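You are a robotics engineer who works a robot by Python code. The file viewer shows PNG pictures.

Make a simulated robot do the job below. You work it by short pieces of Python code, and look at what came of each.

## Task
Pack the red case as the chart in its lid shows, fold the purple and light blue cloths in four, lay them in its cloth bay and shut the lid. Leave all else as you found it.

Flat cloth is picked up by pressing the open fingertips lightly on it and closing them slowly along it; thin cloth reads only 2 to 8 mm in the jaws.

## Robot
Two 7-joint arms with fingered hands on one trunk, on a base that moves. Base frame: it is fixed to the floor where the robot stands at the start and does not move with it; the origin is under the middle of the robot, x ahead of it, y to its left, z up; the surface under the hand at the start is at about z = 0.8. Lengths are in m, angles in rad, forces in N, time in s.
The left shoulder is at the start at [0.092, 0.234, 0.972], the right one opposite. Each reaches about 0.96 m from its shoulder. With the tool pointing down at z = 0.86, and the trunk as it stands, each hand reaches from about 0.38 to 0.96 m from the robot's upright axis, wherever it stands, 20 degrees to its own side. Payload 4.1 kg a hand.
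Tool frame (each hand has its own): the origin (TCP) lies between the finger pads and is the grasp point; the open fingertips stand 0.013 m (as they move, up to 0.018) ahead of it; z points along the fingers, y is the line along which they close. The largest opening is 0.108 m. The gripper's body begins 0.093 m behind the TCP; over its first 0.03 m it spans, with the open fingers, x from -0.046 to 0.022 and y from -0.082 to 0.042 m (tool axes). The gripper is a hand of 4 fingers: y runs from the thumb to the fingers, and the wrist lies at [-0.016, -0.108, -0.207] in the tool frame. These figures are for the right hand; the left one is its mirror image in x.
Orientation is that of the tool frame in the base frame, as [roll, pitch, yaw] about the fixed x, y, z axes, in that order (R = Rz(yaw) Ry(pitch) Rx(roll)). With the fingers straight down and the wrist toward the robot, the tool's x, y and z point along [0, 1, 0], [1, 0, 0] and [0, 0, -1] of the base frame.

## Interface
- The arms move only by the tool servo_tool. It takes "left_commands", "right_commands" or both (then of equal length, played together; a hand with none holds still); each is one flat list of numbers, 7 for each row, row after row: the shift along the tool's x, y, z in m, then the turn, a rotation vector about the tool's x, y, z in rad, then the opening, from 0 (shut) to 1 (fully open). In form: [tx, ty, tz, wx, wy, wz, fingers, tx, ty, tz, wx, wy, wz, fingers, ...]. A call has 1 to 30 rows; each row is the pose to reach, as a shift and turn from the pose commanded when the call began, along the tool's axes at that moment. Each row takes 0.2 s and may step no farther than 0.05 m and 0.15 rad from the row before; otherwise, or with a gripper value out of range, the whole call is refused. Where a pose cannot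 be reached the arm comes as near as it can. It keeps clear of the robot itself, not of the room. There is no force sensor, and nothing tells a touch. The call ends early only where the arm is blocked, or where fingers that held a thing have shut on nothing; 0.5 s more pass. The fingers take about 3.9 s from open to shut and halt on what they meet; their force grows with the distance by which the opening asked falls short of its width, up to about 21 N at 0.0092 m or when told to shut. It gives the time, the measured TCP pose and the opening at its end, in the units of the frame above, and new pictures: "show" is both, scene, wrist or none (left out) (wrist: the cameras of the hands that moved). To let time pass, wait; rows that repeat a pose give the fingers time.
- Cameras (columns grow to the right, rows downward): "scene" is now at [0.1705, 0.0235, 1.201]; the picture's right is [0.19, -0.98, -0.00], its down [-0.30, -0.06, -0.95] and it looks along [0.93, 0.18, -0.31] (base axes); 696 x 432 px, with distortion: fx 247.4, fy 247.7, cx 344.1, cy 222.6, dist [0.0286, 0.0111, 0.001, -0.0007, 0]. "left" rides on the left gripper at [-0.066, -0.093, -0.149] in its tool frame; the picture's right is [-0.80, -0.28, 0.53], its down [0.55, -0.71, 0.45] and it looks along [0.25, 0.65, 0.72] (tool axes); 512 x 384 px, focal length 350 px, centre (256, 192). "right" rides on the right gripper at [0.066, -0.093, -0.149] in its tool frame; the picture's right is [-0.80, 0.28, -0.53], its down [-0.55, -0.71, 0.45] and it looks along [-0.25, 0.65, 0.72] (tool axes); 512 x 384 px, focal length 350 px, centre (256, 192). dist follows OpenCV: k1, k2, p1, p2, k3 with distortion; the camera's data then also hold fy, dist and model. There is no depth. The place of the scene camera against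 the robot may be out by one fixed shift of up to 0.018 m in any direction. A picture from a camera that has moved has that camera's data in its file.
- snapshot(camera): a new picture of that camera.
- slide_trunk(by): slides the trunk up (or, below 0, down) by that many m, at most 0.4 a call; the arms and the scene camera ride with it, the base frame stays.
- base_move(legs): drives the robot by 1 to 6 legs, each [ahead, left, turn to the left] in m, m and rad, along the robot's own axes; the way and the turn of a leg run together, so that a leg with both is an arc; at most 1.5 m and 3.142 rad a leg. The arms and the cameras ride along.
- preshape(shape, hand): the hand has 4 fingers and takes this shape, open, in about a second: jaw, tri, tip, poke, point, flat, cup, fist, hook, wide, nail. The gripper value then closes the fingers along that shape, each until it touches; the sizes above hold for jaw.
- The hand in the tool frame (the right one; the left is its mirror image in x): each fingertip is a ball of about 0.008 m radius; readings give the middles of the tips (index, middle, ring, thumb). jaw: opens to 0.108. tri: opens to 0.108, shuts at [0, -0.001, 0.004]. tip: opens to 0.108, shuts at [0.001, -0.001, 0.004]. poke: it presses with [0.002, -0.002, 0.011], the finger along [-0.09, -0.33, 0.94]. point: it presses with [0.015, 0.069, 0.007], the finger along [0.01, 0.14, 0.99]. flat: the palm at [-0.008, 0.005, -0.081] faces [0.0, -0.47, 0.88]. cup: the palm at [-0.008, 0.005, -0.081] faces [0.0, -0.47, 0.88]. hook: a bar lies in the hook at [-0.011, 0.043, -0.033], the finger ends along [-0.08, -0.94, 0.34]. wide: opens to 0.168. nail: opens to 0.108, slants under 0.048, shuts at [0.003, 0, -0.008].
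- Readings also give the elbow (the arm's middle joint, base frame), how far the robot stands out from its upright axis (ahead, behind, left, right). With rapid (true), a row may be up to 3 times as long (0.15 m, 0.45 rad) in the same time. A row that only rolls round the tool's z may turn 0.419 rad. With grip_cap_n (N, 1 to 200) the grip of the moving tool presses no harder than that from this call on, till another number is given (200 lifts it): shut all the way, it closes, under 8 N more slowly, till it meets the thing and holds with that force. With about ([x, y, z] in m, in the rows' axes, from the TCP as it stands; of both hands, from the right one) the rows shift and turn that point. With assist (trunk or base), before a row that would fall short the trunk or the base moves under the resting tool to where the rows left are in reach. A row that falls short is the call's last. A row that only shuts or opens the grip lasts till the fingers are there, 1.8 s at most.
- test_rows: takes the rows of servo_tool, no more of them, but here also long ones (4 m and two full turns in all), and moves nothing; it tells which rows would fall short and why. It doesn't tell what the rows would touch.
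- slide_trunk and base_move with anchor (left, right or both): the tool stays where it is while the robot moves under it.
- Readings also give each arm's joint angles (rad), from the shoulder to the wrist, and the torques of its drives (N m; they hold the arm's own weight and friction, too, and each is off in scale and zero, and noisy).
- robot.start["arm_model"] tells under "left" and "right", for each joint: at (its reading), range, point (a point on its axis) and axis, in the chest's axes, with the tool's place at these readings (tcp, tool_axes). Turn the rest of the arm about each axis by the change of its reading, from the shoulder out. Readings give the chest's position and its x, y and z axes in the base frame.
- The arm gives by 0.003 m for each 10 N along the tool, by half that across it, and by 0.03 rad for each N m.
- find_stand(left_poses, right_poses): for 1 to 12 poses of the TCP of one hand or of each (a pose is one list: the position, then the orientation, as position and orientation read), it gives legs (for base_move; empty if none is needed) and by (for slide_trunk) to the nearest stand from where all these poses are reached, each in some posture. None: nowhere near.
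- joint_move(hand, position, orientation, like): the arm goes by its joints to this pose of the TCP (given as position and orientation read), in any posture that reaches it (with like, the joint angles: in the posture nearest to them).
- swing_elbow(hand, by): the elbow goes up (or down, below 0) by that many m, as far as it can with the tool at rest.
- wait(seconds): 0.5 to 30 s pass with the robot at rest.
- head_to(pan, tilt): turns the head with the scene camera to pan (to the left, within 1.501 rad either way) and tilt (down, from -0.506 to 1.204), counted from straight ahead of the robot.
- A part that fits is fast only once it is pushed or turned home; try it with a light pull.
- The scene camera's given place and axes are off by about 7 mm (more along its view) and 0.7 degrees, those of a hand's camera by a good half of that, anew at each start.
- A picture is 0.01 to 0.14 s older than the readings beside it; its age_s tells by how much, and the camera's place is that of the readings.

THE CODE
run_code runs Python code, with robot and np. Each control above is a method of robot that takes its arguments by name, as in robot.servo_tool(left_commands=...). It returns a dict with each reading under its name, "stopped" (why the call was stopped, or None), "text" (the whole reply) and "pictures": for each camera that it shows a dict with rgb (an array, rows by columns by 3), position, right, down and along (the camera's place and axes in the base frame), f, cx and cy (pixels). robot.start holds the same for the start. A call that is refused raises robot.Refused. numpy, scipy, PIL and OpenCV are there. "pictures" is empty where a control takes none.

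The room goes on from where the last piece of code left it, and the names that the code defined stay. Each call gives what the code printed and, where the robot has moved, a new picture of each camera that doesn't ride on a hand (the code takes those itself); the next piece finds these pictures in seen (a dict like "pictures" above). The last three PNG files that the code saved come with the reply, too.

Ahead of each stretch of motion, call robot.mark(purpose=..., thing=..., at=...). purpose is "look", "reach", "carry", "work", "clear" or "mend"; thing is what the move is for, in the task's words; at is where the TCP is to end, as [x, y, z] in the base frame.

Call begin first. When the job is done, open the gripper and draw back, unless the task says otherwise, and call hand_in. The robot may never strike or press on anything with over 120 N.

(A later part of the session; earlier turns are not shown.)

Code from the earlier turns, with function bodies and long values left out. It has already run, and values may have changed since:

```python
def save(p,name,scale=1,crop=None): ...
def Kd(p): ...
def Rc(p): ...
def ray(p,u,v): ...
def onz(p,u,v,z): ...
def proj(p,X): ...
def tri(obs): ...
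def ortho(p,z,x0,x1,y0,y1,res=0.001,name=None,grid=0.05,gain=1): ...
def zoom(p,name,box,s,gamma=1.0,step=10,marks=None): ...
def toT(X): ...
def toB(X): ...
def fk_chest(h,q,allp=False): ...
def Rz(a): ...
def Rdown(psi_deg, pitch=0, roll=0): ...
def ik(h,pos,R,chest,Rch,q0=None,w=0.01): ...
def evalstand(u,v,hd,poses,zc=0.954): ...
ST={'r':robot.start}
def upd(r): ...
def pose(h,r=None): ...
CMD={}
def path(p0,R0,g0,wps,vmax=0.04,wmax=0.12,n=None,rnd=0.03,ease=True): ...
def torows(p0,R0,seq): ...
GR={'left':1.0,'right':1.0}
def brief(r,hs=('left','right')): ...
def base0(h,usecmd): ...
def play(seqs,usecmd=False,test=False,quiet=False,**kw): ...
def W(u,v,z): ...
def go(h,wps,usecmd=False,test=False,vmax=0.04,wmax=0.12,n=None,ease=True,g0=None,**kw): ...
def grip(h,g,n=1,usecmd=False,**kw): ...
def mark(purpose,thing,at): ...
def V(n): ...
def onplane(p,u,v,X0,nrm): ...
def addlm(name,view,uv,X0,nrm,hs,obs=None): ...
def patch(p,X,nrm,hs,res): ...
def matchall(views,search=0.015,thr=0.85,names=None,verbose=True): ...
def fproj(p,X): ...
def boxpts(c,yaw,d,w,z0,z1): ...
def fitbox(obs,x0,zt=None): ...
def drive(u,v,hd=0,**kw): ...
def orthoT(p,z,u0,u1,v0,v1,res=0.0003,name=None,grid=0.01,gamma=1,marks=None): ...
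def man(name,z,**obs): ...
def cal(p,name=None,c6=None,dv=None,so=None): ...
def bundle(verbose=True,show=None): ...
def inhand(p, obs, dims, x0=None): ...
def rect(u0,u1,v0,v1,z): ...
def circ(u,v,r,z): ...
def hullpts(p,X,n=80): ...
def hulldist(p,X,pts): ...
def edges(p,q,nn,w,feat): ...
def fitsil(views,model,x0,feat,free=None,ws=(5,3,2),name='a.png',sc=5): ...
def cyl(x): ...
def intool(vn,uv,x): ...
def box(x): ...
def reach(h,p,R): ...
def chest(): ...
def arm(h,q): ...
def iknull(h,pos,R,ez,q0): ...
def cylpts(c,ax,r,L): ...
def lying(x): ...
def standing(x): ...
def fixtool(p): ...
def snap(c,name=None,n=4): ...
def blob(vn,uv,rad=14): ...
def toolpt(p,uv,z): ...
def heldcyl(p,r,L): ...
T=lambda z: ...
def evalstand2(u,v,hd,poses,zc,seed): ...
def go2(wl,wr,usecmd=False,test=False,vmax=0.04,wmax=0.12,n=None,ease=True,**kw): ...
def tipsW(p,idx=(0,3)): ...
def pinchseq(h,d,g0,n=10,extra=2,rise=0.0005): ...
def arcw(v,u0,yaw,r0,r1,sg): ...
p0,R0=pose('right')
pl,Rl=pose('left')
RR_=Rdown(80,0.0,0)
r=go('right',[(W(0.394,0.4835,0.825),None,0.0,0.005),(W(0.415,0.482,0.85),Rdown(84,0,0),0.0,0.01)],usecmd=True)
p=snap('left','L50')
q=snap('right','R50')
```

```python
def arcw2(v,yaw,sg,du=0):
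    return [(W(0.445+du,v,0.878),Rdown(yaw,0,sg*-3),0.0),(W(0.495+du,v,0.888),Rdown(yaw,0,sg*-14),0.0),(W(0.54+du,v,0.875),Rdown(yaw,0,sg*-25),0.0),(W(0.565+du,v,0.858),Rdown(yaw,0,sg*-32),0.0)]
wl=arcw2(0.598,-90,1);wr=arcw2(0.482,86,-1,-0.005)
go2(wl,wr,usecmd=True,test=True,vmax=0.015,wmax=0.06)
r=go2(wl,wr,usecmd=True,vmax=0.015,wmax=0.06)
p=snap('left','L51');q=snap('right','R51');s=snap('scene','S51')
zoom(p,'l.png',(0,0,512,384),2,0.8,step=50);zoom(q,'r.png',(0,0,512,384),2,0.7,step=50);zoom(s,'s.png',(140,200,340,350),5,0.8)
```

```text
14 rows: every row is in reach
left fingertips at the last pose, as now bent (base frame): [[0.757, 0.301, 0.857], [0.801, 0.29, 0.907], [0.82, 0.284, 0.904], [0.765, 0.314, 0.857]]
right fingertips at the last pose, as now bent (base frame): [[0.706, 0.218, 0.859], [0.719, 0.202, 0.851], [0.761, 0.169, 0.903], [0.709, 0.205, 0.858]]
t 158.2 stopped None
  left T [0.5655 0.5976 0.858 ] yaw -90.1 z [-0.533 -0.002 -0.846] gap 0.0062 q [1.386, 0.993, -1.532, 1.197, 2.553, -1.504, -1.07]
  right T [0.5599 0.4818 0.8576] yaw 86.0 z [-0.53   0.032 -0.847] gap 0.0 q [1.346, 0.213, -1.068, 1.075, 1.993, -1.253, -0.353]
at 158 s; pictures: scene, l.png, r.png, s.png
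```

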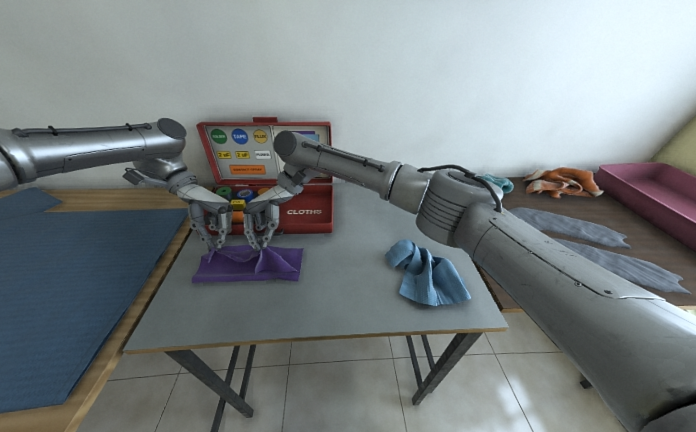

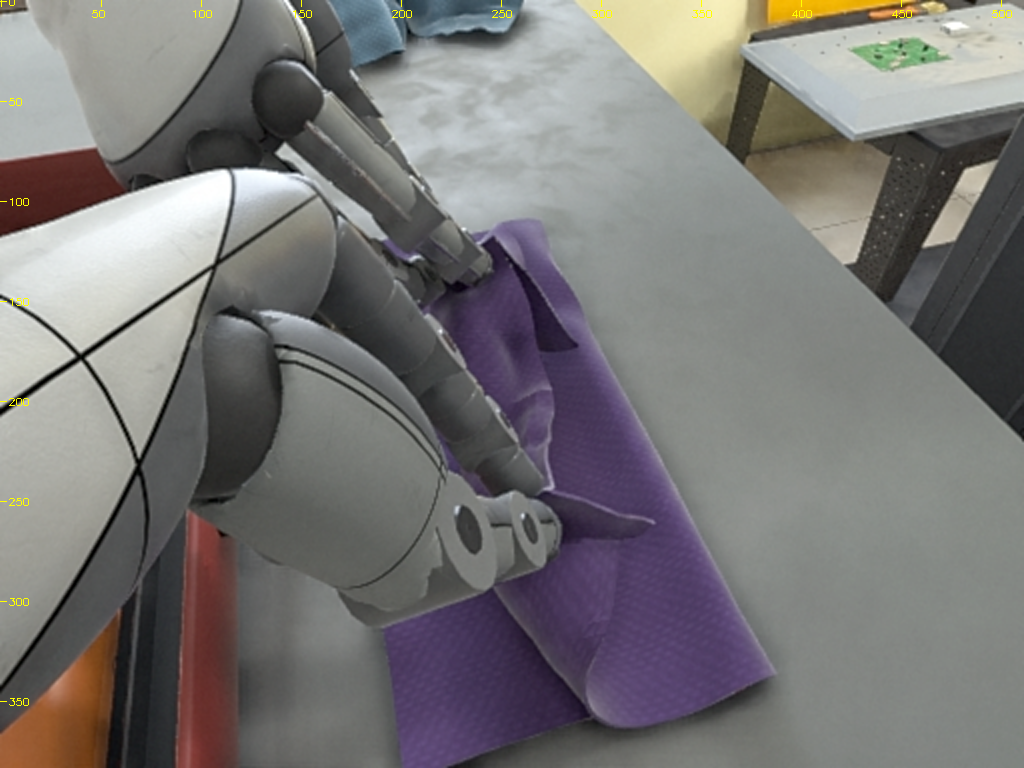

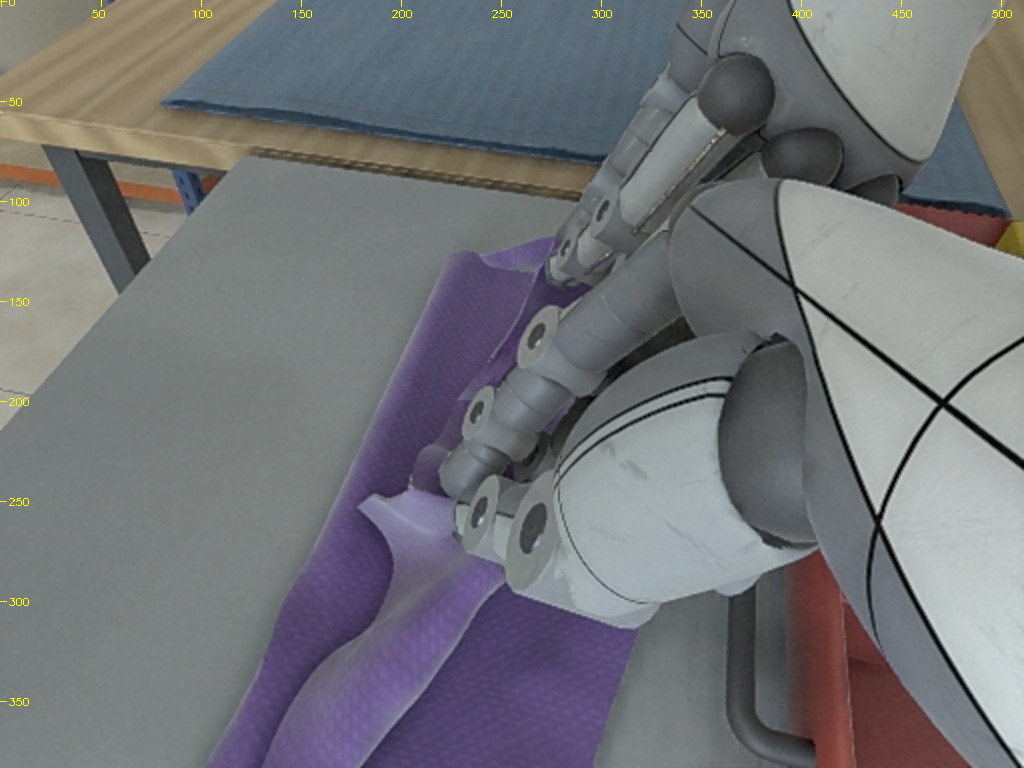

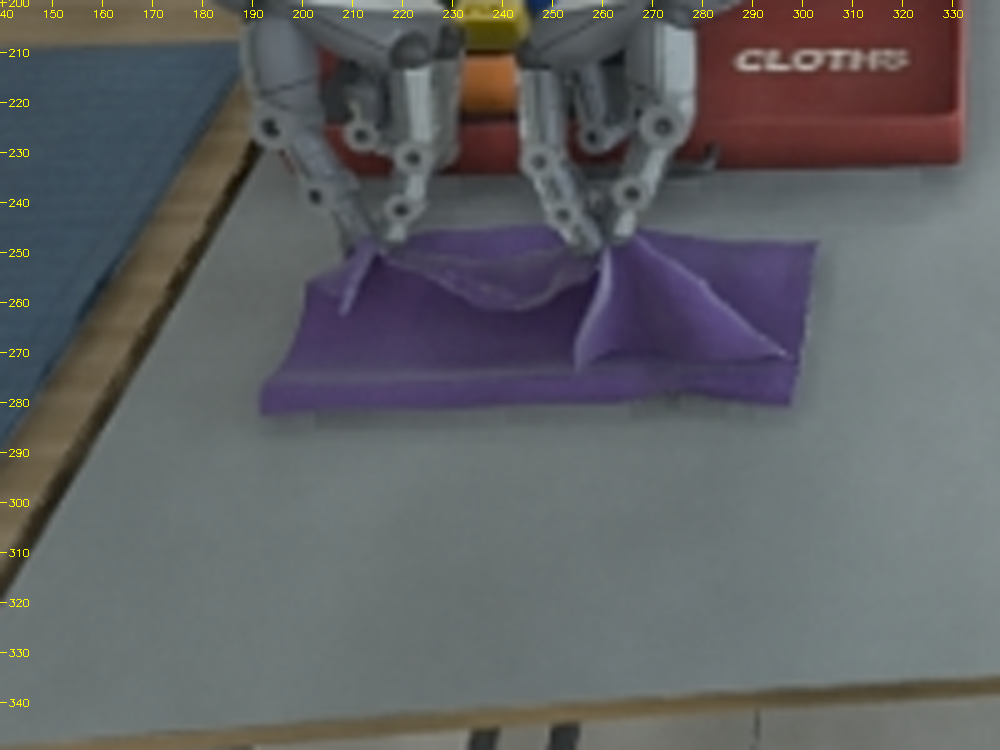

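```python
orthoT(s,0.804,0.42,0.68,0.36,0.70,0.00033,'o.png',grid=0.02,gamma=0.7)
for nm,ob in dict(Rcorner=[(p,288.5,173),(q,178.5,253),(s,254.7,273.7)],Lcorner=[(p,327.5,260.5),(s,208,262.5)],foldL=[(p,387,337),(s,191.5,278)],foldR=[(p,270,110),(s,298,277)]).items():
    X,e=tri(ob);print(nm,toT(X),e)
print(toT(onz(p,192,315,0.804)),toT(onz(p,201,383,0.804)),toT(onz(q,318,316,0.804)),toT(onz(q,297,383,0.804)))
zoom(p,'l.png',(170,90,400,384),3.5,0.7)
```

```text
Rcorner [0.5085 0.5025 0.8109] [array([ 1. , -0.2]), array([-0.4,  3.8]), array([-0.9, -0.4])]
Lcorner [0.5241 0.6046 0.8392] [array([-0.3, -0.1]), array([-0.1,  0. ])]
foldL [0.5027 0.6459 0.8102] [array([-2.2, -1.2]), array([-0.6,  0.3])]
foldR [0.4941 0.3981 0.8042] [array([-2.5, -1.5]), array([-0.7,  1.1])]
[0.6089 0.5969 0.804 ] [0.6106 0.6371 0.804 ] [0.6055 0.4859 0.804 ] [0.5977 0.4456 0.804 ]
at 158 s; pictures: o.png, l.png
```

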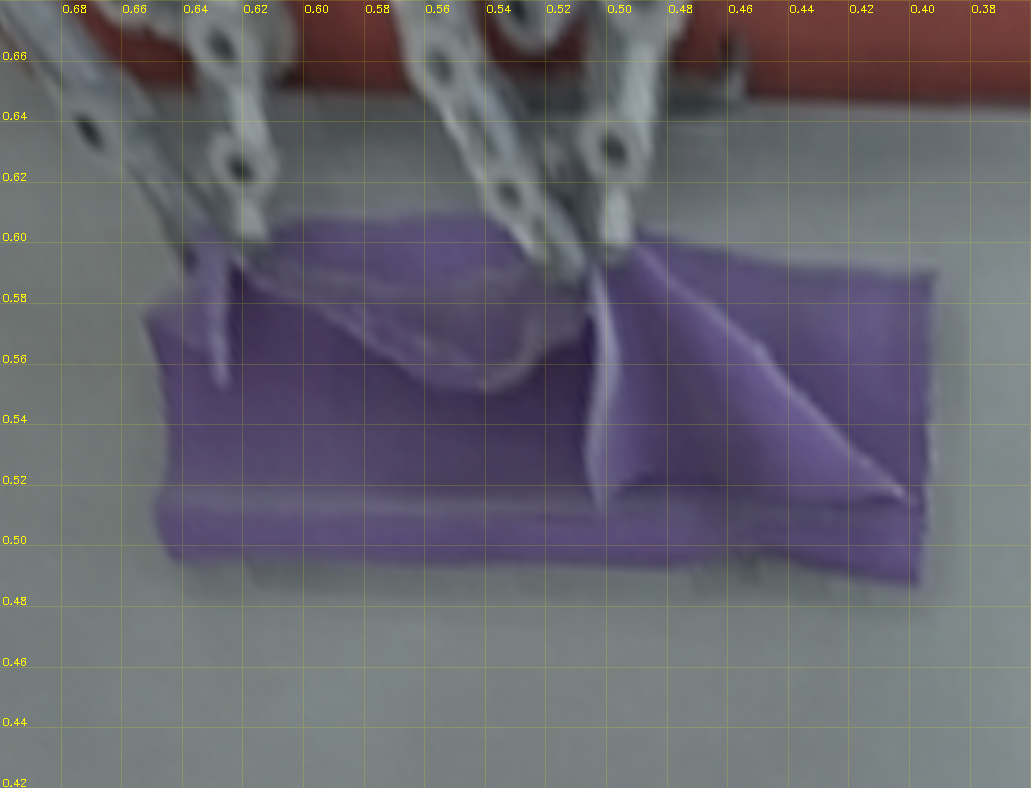

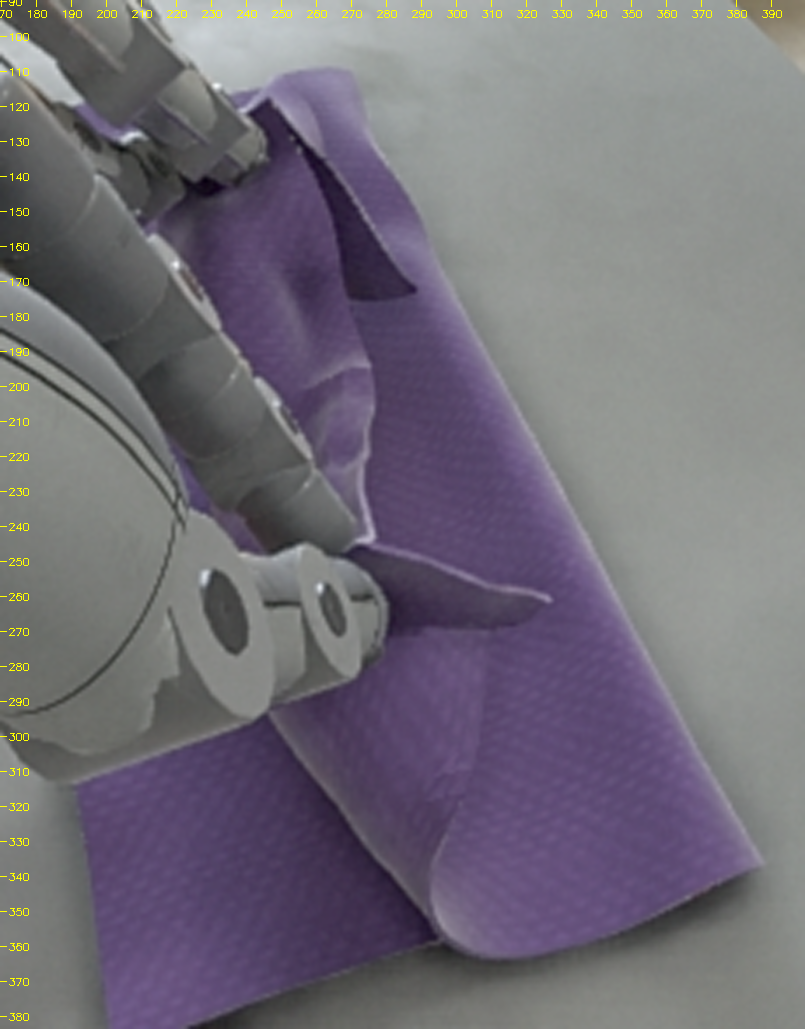

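```python
wl=[(W(0.588,0.605,0.836),Rdown(-90,0,-38),0.0)];wr=[(W(0.572,0.468,0.836),Rdown(95,0,38),0.0)]
go2(wl,wr,usecmd=True,test=True,vmax=0.008,wmax=0.05)
r=go2(wl,wr,usecmd=True,vmax=0.008,wmax=0.05)
p=snap('left','L52');q=snap('right','R52');s=snap('scene','S52')
zoom(p,'l.png',(170,70,400,384),3,0.7);zoom(q,'r.png',(70,90,360,384),3,0.7);orthoT(s,0.804,0.42,0.68,0.36,0.70,0.00033,'o.png',grid=0.02,gamma=0.7)
```

```text
6 rows: right hand would fall short: row 6 (row 6: the arm is stretched; short by 0.003 m and 0.017 rad; the last pose is in reach with the trunk moved by -0.05 m; with assist the robot looks for a place from which the rows are in reach)
left fingertips at the last pose, as now bent (base frame): [[0.781, 0.297, 0.835], [0.83, 0.285, 0.88], [0.848, 0.279, 0.875], [0.789, 0.311, 0.835]]
right fingertips at the last pose, as now bent (base frame): [[0.709, 0.2, 0.838], [0.723, 0.186, 0.828], [0.775, 0.158, 0.875], [0.713, 0.187, 0.837]]
t 160.1 stopped None
  left T [0.5882 0.6047 0.8363] yaw -89.9 z [-0.615  0.002 -0.789] gap 0.0062 q [1.34, 0.815, -1.499, 0.85, 2.538, -1.705, -1.117]
  right T [0.5731 0.4698 0.8364] yaw 94.1 z [-0.607 -0.049 -0.793] gap 0.0 q [1.408, -0.126, -0.524, 0.358, 1.58, -1.681, -0.752]
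at 160 s; pictures: scene, l.png, r.png, o.png
```

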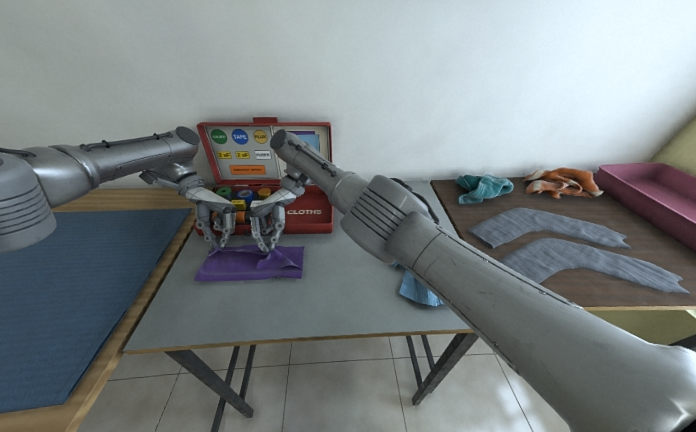

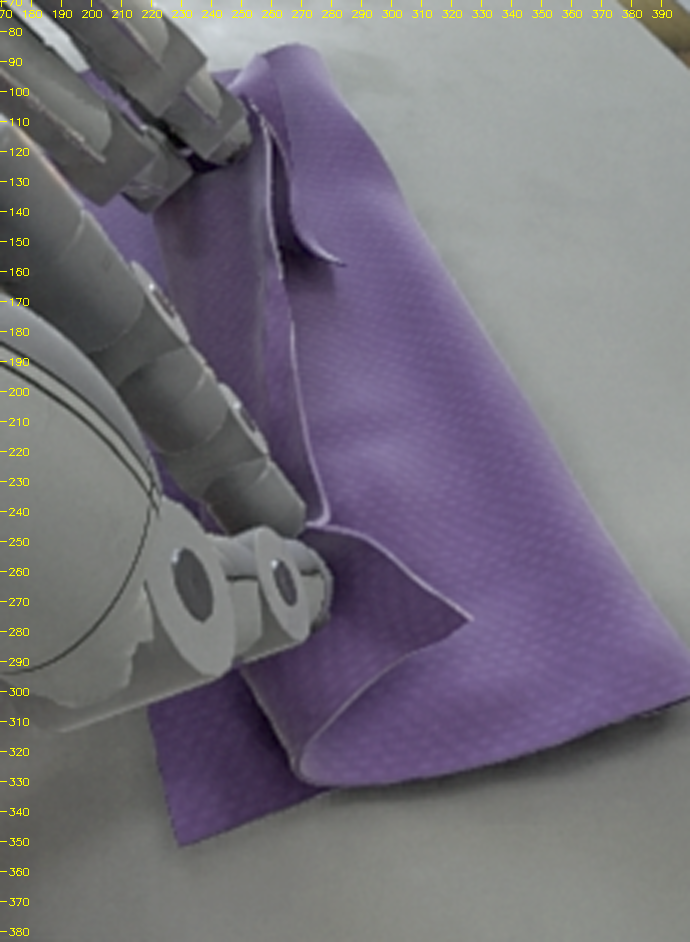

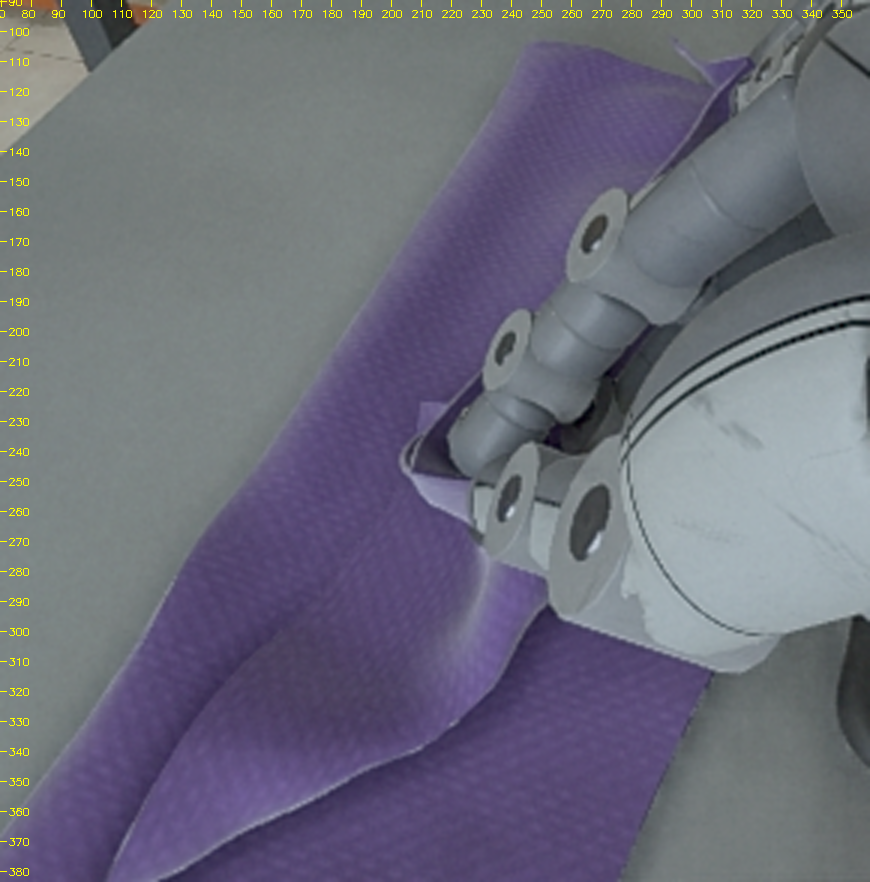

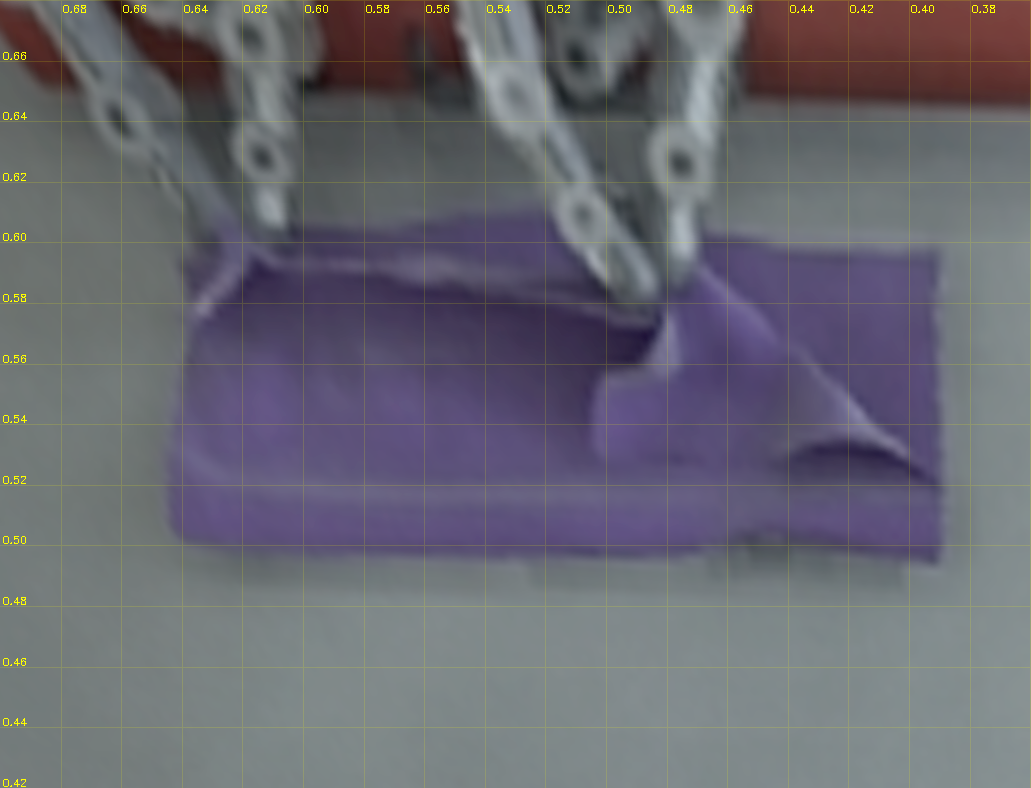

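```python
mark('mend','purple cloth',W(0.40,0.475,0.82))
wl=[(W(0.555,0.601,0.868),Rdown(-90,0,-26),0),(W(0.50,0.60,0.885),Rdown(-90,0,-14),0),(W(0.45,0.602,0.872),Rdown(-90,0,-3),0),(W(0.42,0.604,0.848),Rdown(-90,0,3),0),(W(0.405,0.606,0.83),Rdown(-90,0,4),0)]
wr=[(W(0.545,0.476,0.866),Rdown(90,0,26),0),(W(0.495,0.478,0.883),Rdown(88,0,14),0),(W(0.45,0.478,0.87),Rdown(88,0,3),0),(W(0.425,0.474,0.845),Rdown(88,0,0),0),(W(0.408,0.47,0.822),Rdown(88,0,0),0)]
r=go2(wl,wr,vmax=0.018,wmax=0.07)
p=snap('left','L53');q=snap('right','R53');s=snap('scene','S53')
zoom(p,'l.png',(0,0,512,384),2,0.8,step=50);zoom(q,'r.png',(0,0,512,384),2,0.7,step=50);orthoT(s,0.804,0.32,0.68,0.36,0.70,0.0004,'o.png',grid=0.02,gamma=0.7)
```

```text
time_s: 162.7
left_position: [0.6706, 0.3531, 0.874]
left_orientation: [3.135, 0.093, -0.435]
left_finger_gap: 0.0
left_shape: tip
left_fingertips: [[-0.0021, 0.0055, 0.0041], [0.0091, -0.0038, -0.0577], [0.0271, -0.0069, -0.0667], [-0.0011, -0.007, 0.0029]]
left_joint angles: [1.332, 1.503, -1.471, 2.098, 2.241, -0.895, -0.981]
left_joint torques: [16.29, 8.03, 10.66, 0.94, -0.23, 0.2, 0.05]
left_elbow: [0.578, 0.708, 1.211]
right_position: [0.6117, 0.2413, 0.8718]
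right_orientation: [-3.142, -0.087, 2.672]
right_finger_gap: 0.0
right_shape: tri
right_fingertips: [[0.0103, 0.0123, 0.0055], [-0.0098, 0.0041, 0.0028], [-0.0271, -0.005, -0.0716], [0.0028, 0.0023, -0.0001]]
right_joint angles: [1.028, 0.272, -0.941, 1.939, 1.161, -1.349, 0.112]
right_joint torques: [21.9, -0.18, 8.38, 3.77, -0.76, 0.71, 0.16]
right_elbow: [0.386, -0.118, 0.954]
left joints allow a turn about the tool's z of: [2.793, -1.396]
right joints allow a turn about the tool's z of: [2.618, -3.142]
trunk travel left (down, up): [-0.635, 0.305]
robot x, y, heading: [0.1047, 0.2933, -0.435]
stands out: [0.57, 0.29, 0.66, 0.33]
chest position: [0.1118, 0.2915, 1.1277]
chest axes: [[0.9082, -0.4185, -0.0046], [0.4185, 0.9082, -0.0018], [0.0049, -0.0003, 1.0]]
head pan, tilt: [-0.049, 0.749]
stopped in row 10 (left hand): the held thing left the tool; the commanded pose is now the measured one
t 162.7 stopped stopped in row 10 (left hand): the held thing left the tool; the commanded pose is now the measured one
  left T [0.4606 0.6018 0.874 ] yaw -90.1 z [-0.093 -0.006 -0.996] gap 0.0 q [1.332, 1.503, -1.471, 2.098, 2.241, -0.895, -0.981]
  right T [0.4541 0.4756 0.8718] yaw 87.9 z [-0.087  0.004 -0.996] gap 0.0 q [1.028, 0.272, -0.941, 1.939, 1.161, -1.349, 0.112]
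at 163 s; pictures: scene, l.png, r.png, o.png
```

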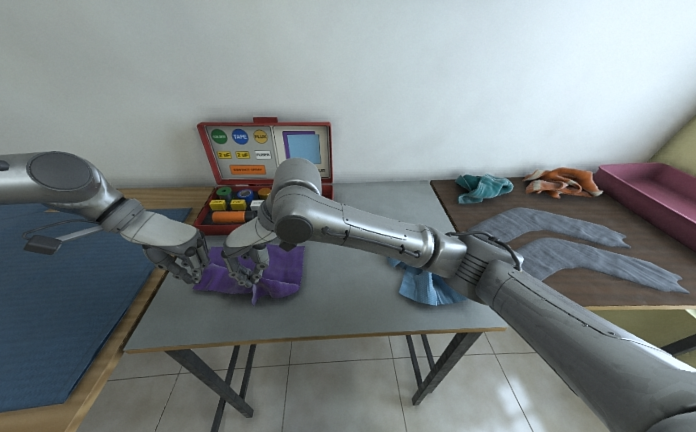

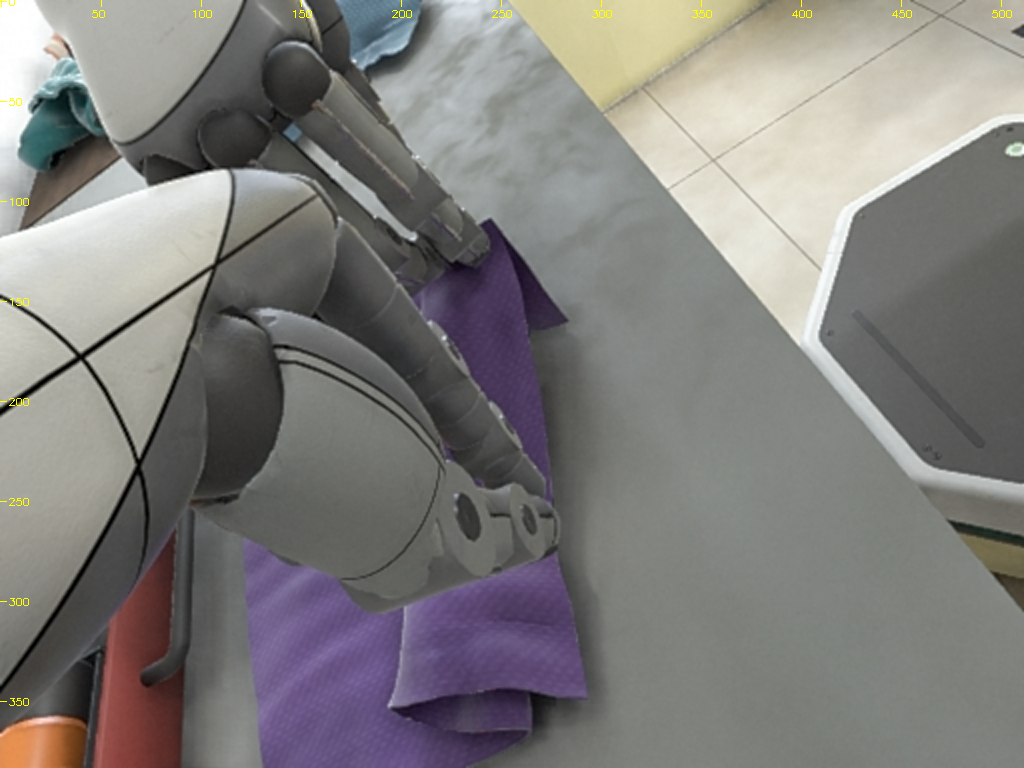

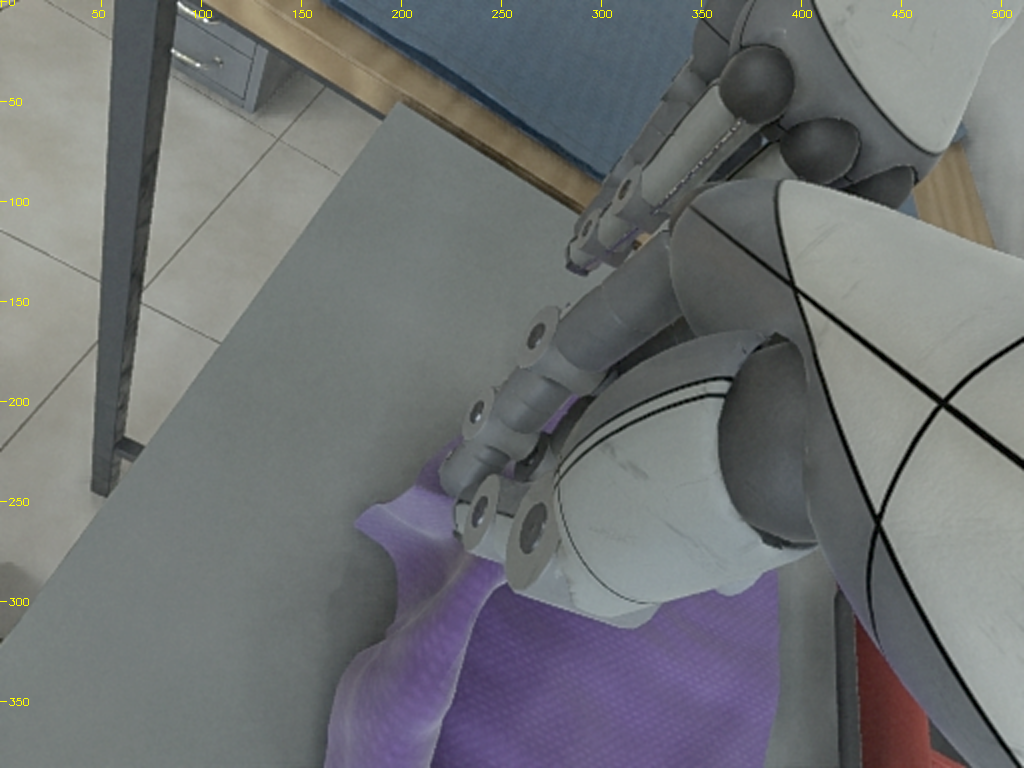

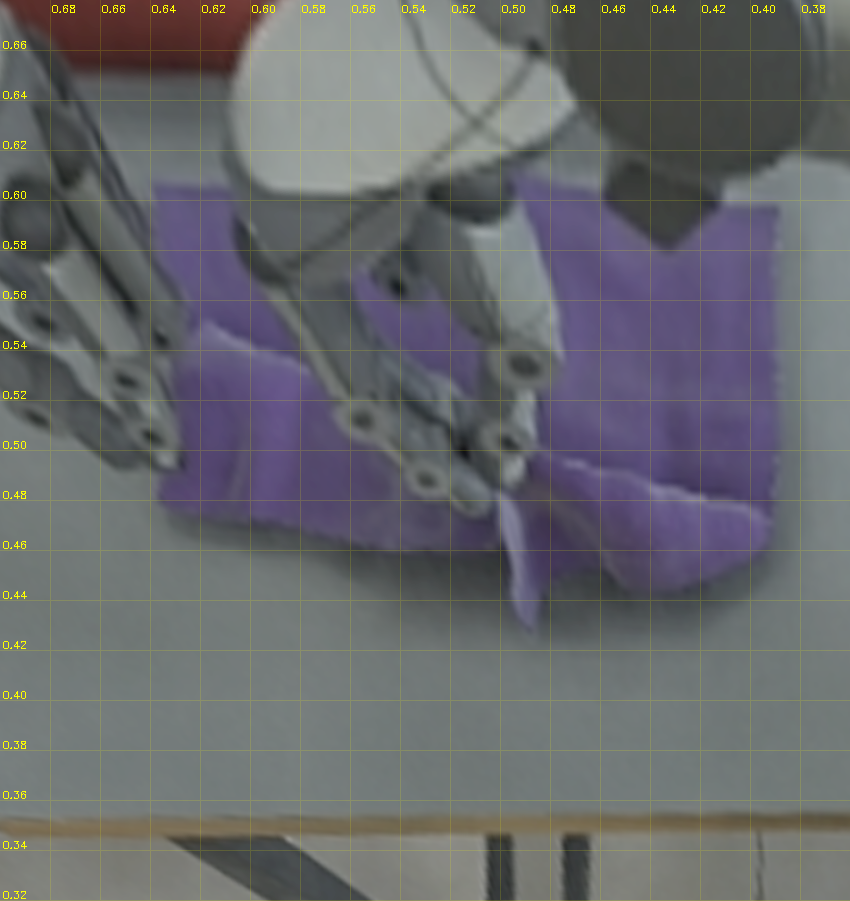

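```python
mark('mend','purple cloth',W(0.45,0.61,0.84))
r=go2([(W(0.445,0.635,0.875),Rdown(-70,0,0),0.3)],[(W(0.425,0.472,0.852),Rdown(88,0,0),0.0),(W(0.39,0.465,0.835),Rdown(88,0,0),0.0)],vmax=0.018)
r=upd(robot.preshape(shape='tri',hand='left'));GR['left']=1.0;CMD.pop('left',None)
p=snap('left','L54');q=snap('right','R54');s=snap('scene','S54')
zoom(p,'l.png',(0,0,512,384),2,0.8,step=50);zoom(q,'r.png',(0,0,512,384),2,0.7,step=50);orthoT(p,0.806,0.34,0.62,0.40,0.70,0.0003,'o.png',grid=0.02,gamma=0.7)
```

```text
t 164.6 stopped None
  left T [0.4445 0.6353 0.8755] yaw -70.0 z [ 0.003 -0.003 -1.   ] gap 0.031 q [1.299, 1.705, -1.543, 2.307, 1.944, -0.604, -0.606]
  right T [0.3893 0.4654 0.8353] yaw 87.9 z [-0.002 -0.004 -1.   ] gap 0.0 q [0.915, 0.288, -1.079, 2.145, 0.918, -1.361, 0.236]
at 166 s; pictures: scene, l.png, r.png, o.png
```

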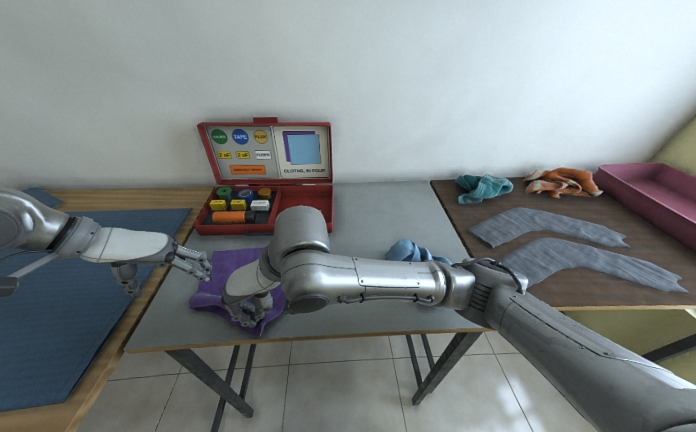

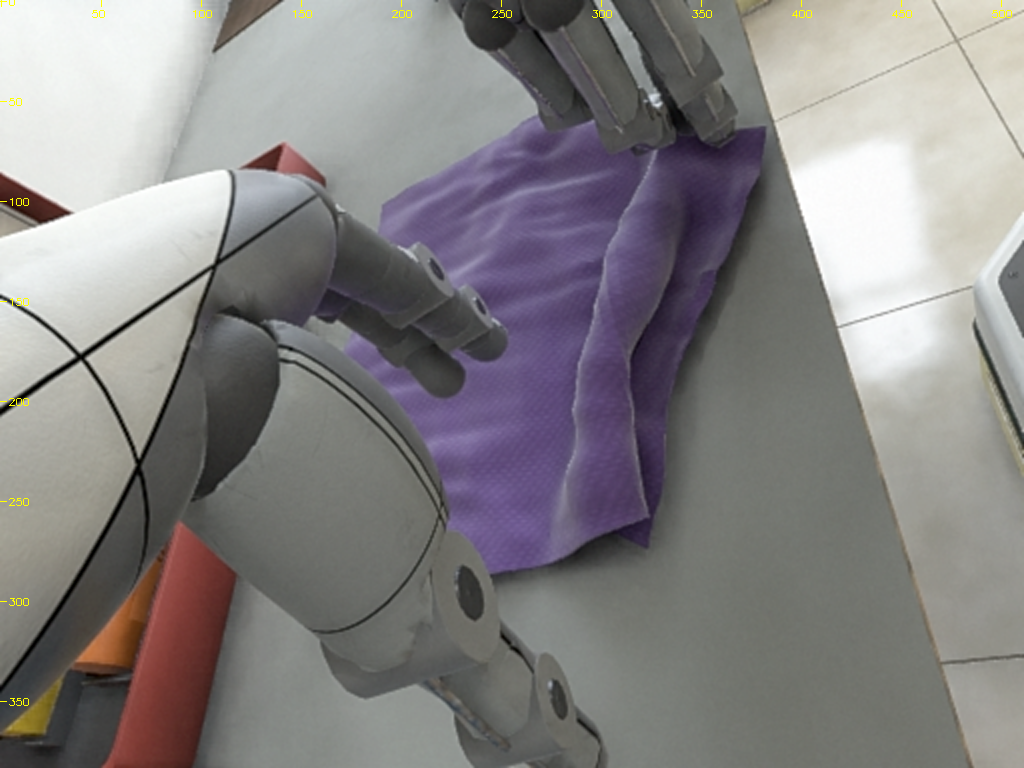

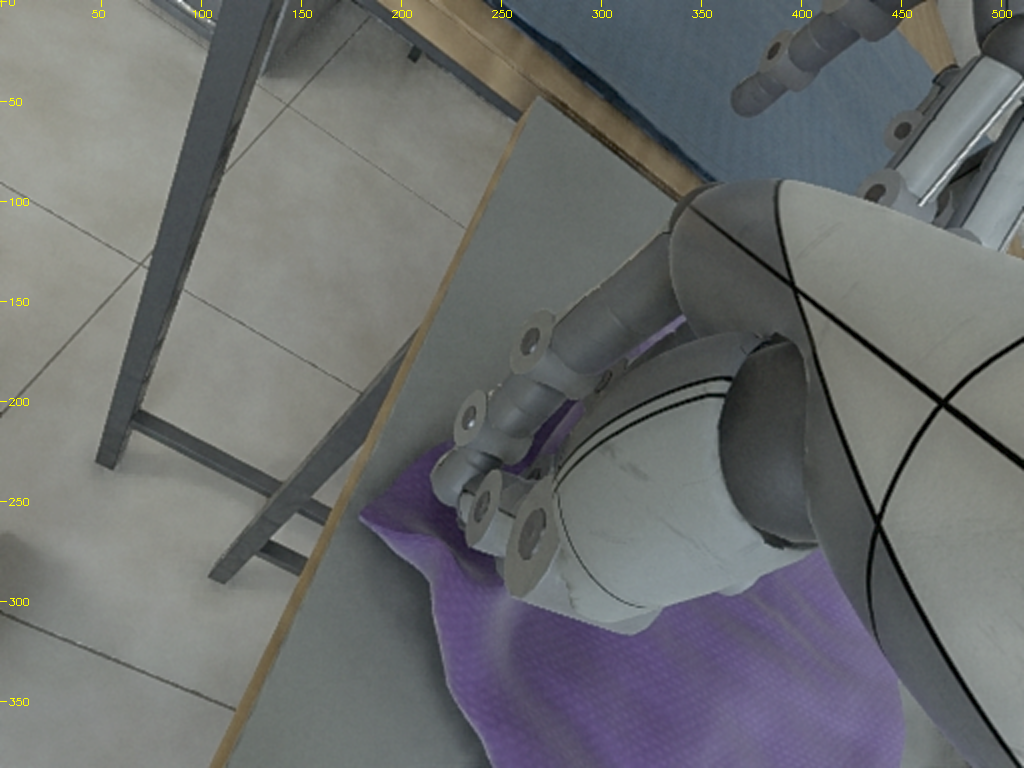

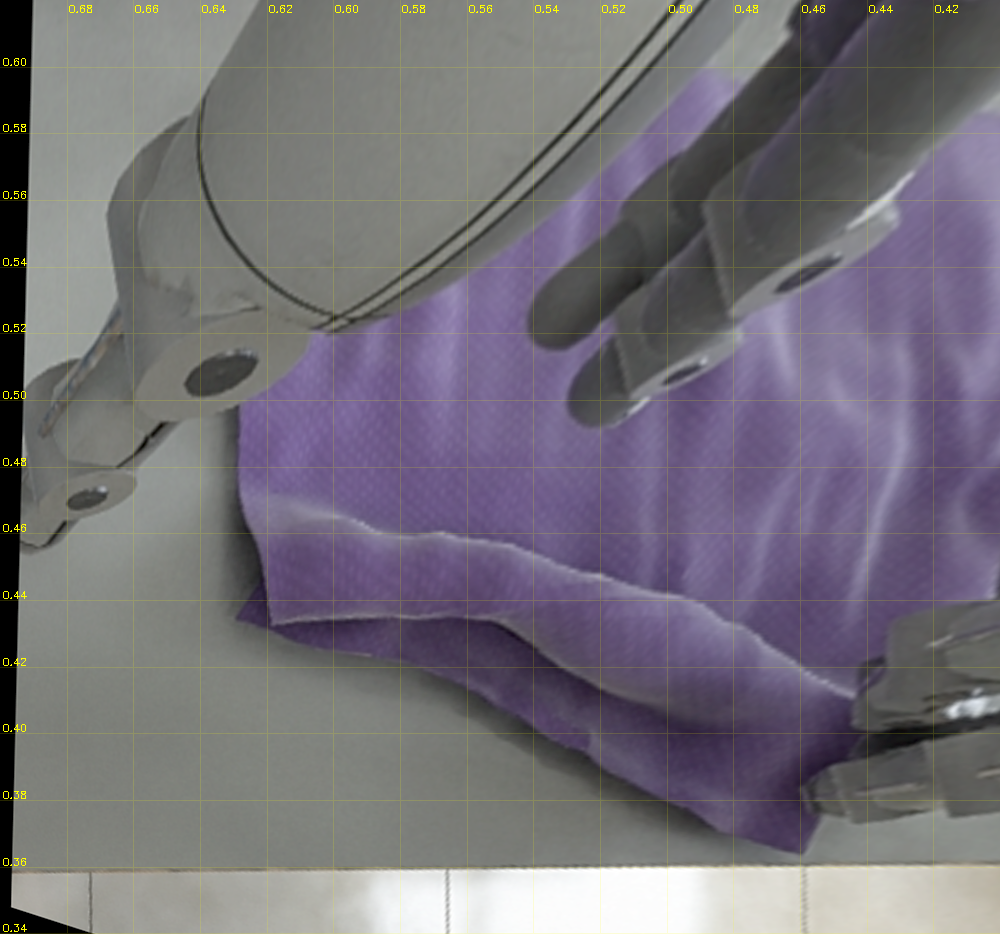

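```python
print(ST['r']['right_fingertips'])
zoom(p,'l.png',(250,20,410,300),3.7,0.6);zoom(q,'r.png',(160,170,340,384),5,0.55);zoom(s,'s.png',(170,235,310,350),8,0.7)
```

```text
[[0.0112, 0.0105, 0.0055], [-0.0115, -0.0034, -0.0013], [-0.0271, -0.005, -0.0716], [0.0036, 0.0049, -0.0009]]
at 166 s; pictures: l.png, r.png, s.png
```

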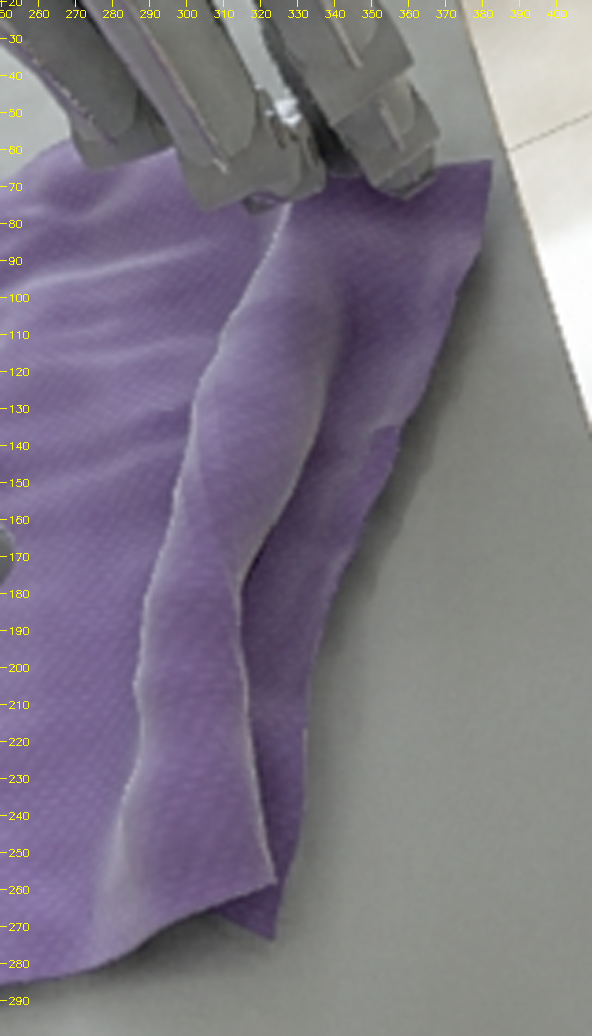

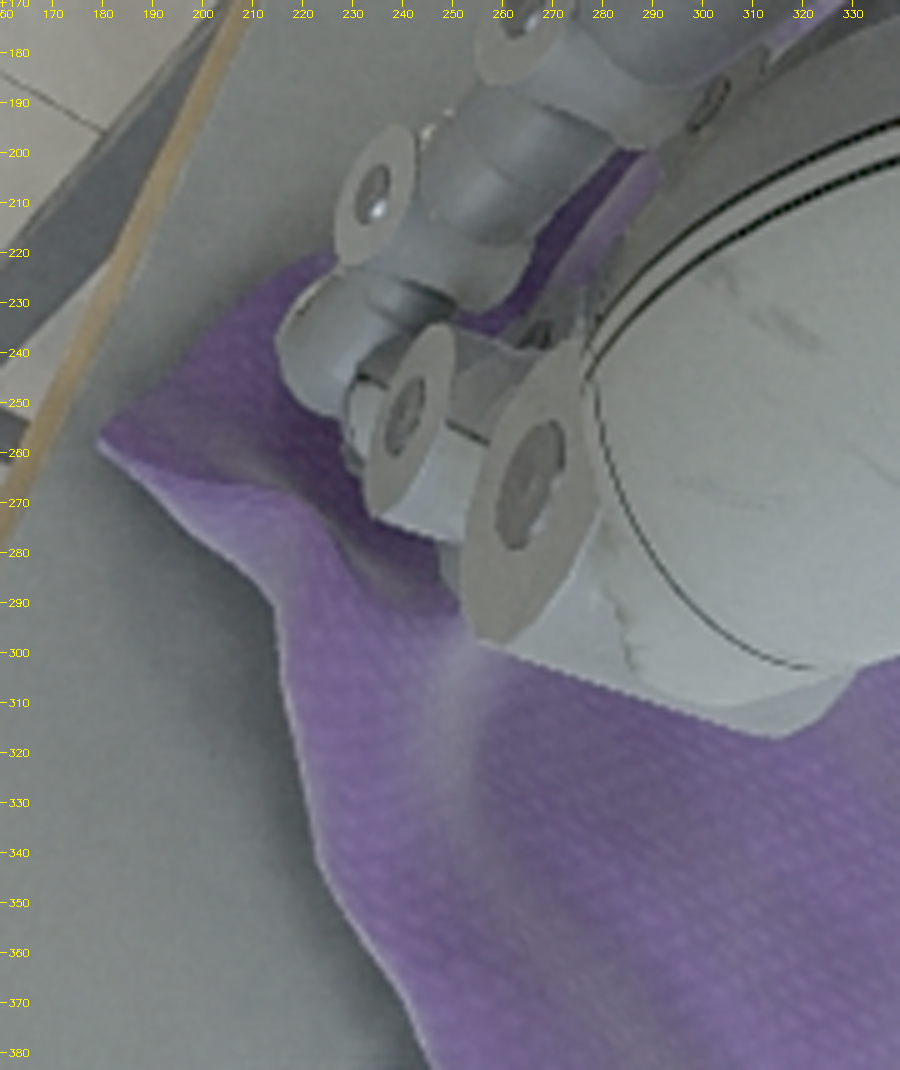

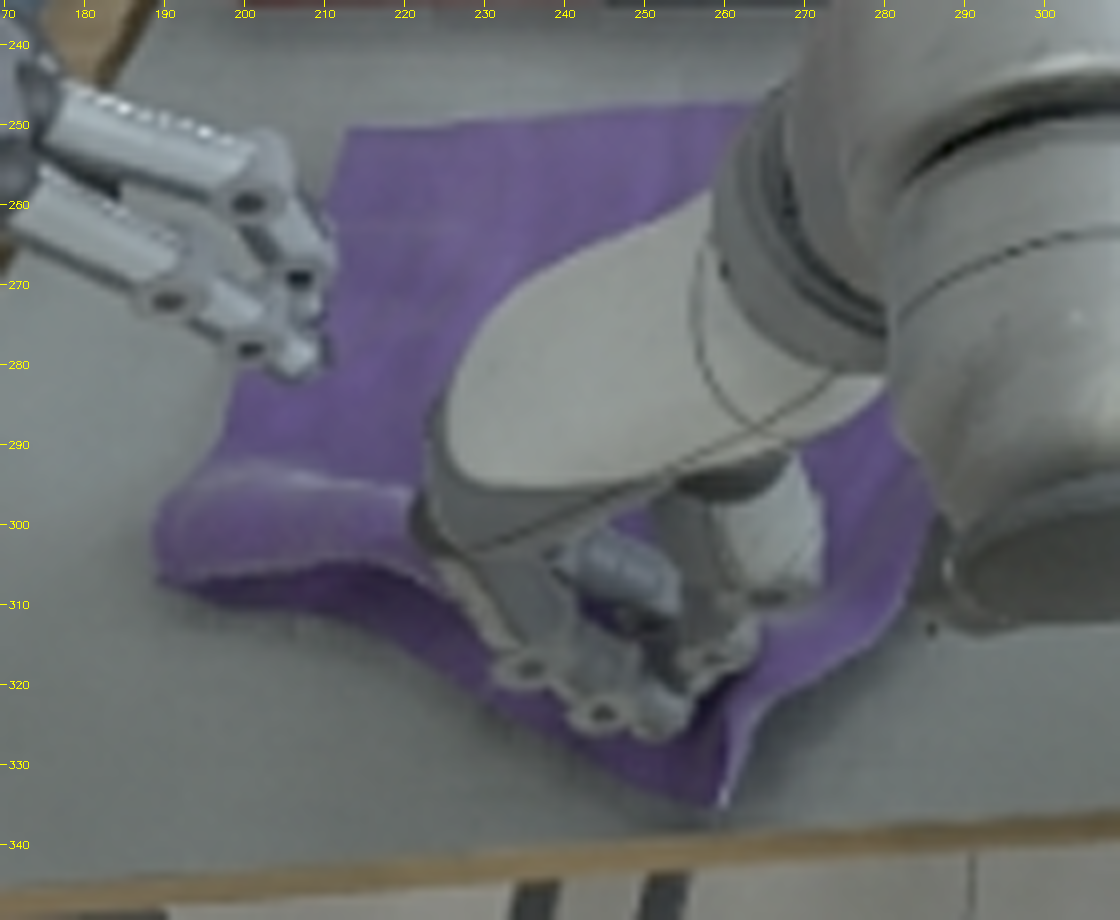

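```python
mark('mend','purple cloth',W(0.42,0.61,0.83))
r=go2([(W(0.46,0.625,0.865),Rdown(-80,0,12),0.1)],[(W(0.41,0.45,0.875),Rdown(75,0,0),0.3),(W(0.53,0.39,0.91),Rdown(15,0,0),0.65)])
r=drive(-0.078,0.315)
p=snap('left','L55');q=snap('right','R55');s=snap('scene','S55');brief(r)
zoom(p,'l.png',(0,0,512,384),2,0.8,step=50);zoom(q,'r.png',(0,0,512,384),2,0.7,step=50);orthoT(s,0.804,0.32,0.68,0.34,0.70,0.0004,'o.png',grid=0.02,gamma=0.7)
```

```text
t 168.8 stopped None
  left T [0.4598 0.6256 0.8649] yaw -79.7 z [ 0.203  0.039 -0.978] gap 0.0118 q [1.253, 1.686, -1.555, 2.36, 1.724, -0.504, -0.686]
  right T [0.5302 0.3896 0.9104] yaw 15.3 z [ 0.002  0.006 -1.   ] gap 0.0679 q [0.962, 0.232, -0.922, 2.059, 0.433, -1.904, 1.143]
stopped None base [-0.0782  0.3131  0.    ] 0.44929370694001336
t 170.3 stopped None
  left T [0.4102 0.6308 0.8644] yaw -79.7 z [ 0.201  0.038 -0.979] gap 0.0105 q [1.253, 1.686, -1.555, 2.358, 1.724, -0.504, -0.686]
  right T [0.4804 0.3955 0.9098] yaw 15.5 z [ 0.002  0.006 -1.   ] gap 0.0685 q [0.962, 0.232, -0.922, 2.059, 0.433, -1.902, 1.143]
at 170 s; pictures: scene, l.png, r.png, o.png
```

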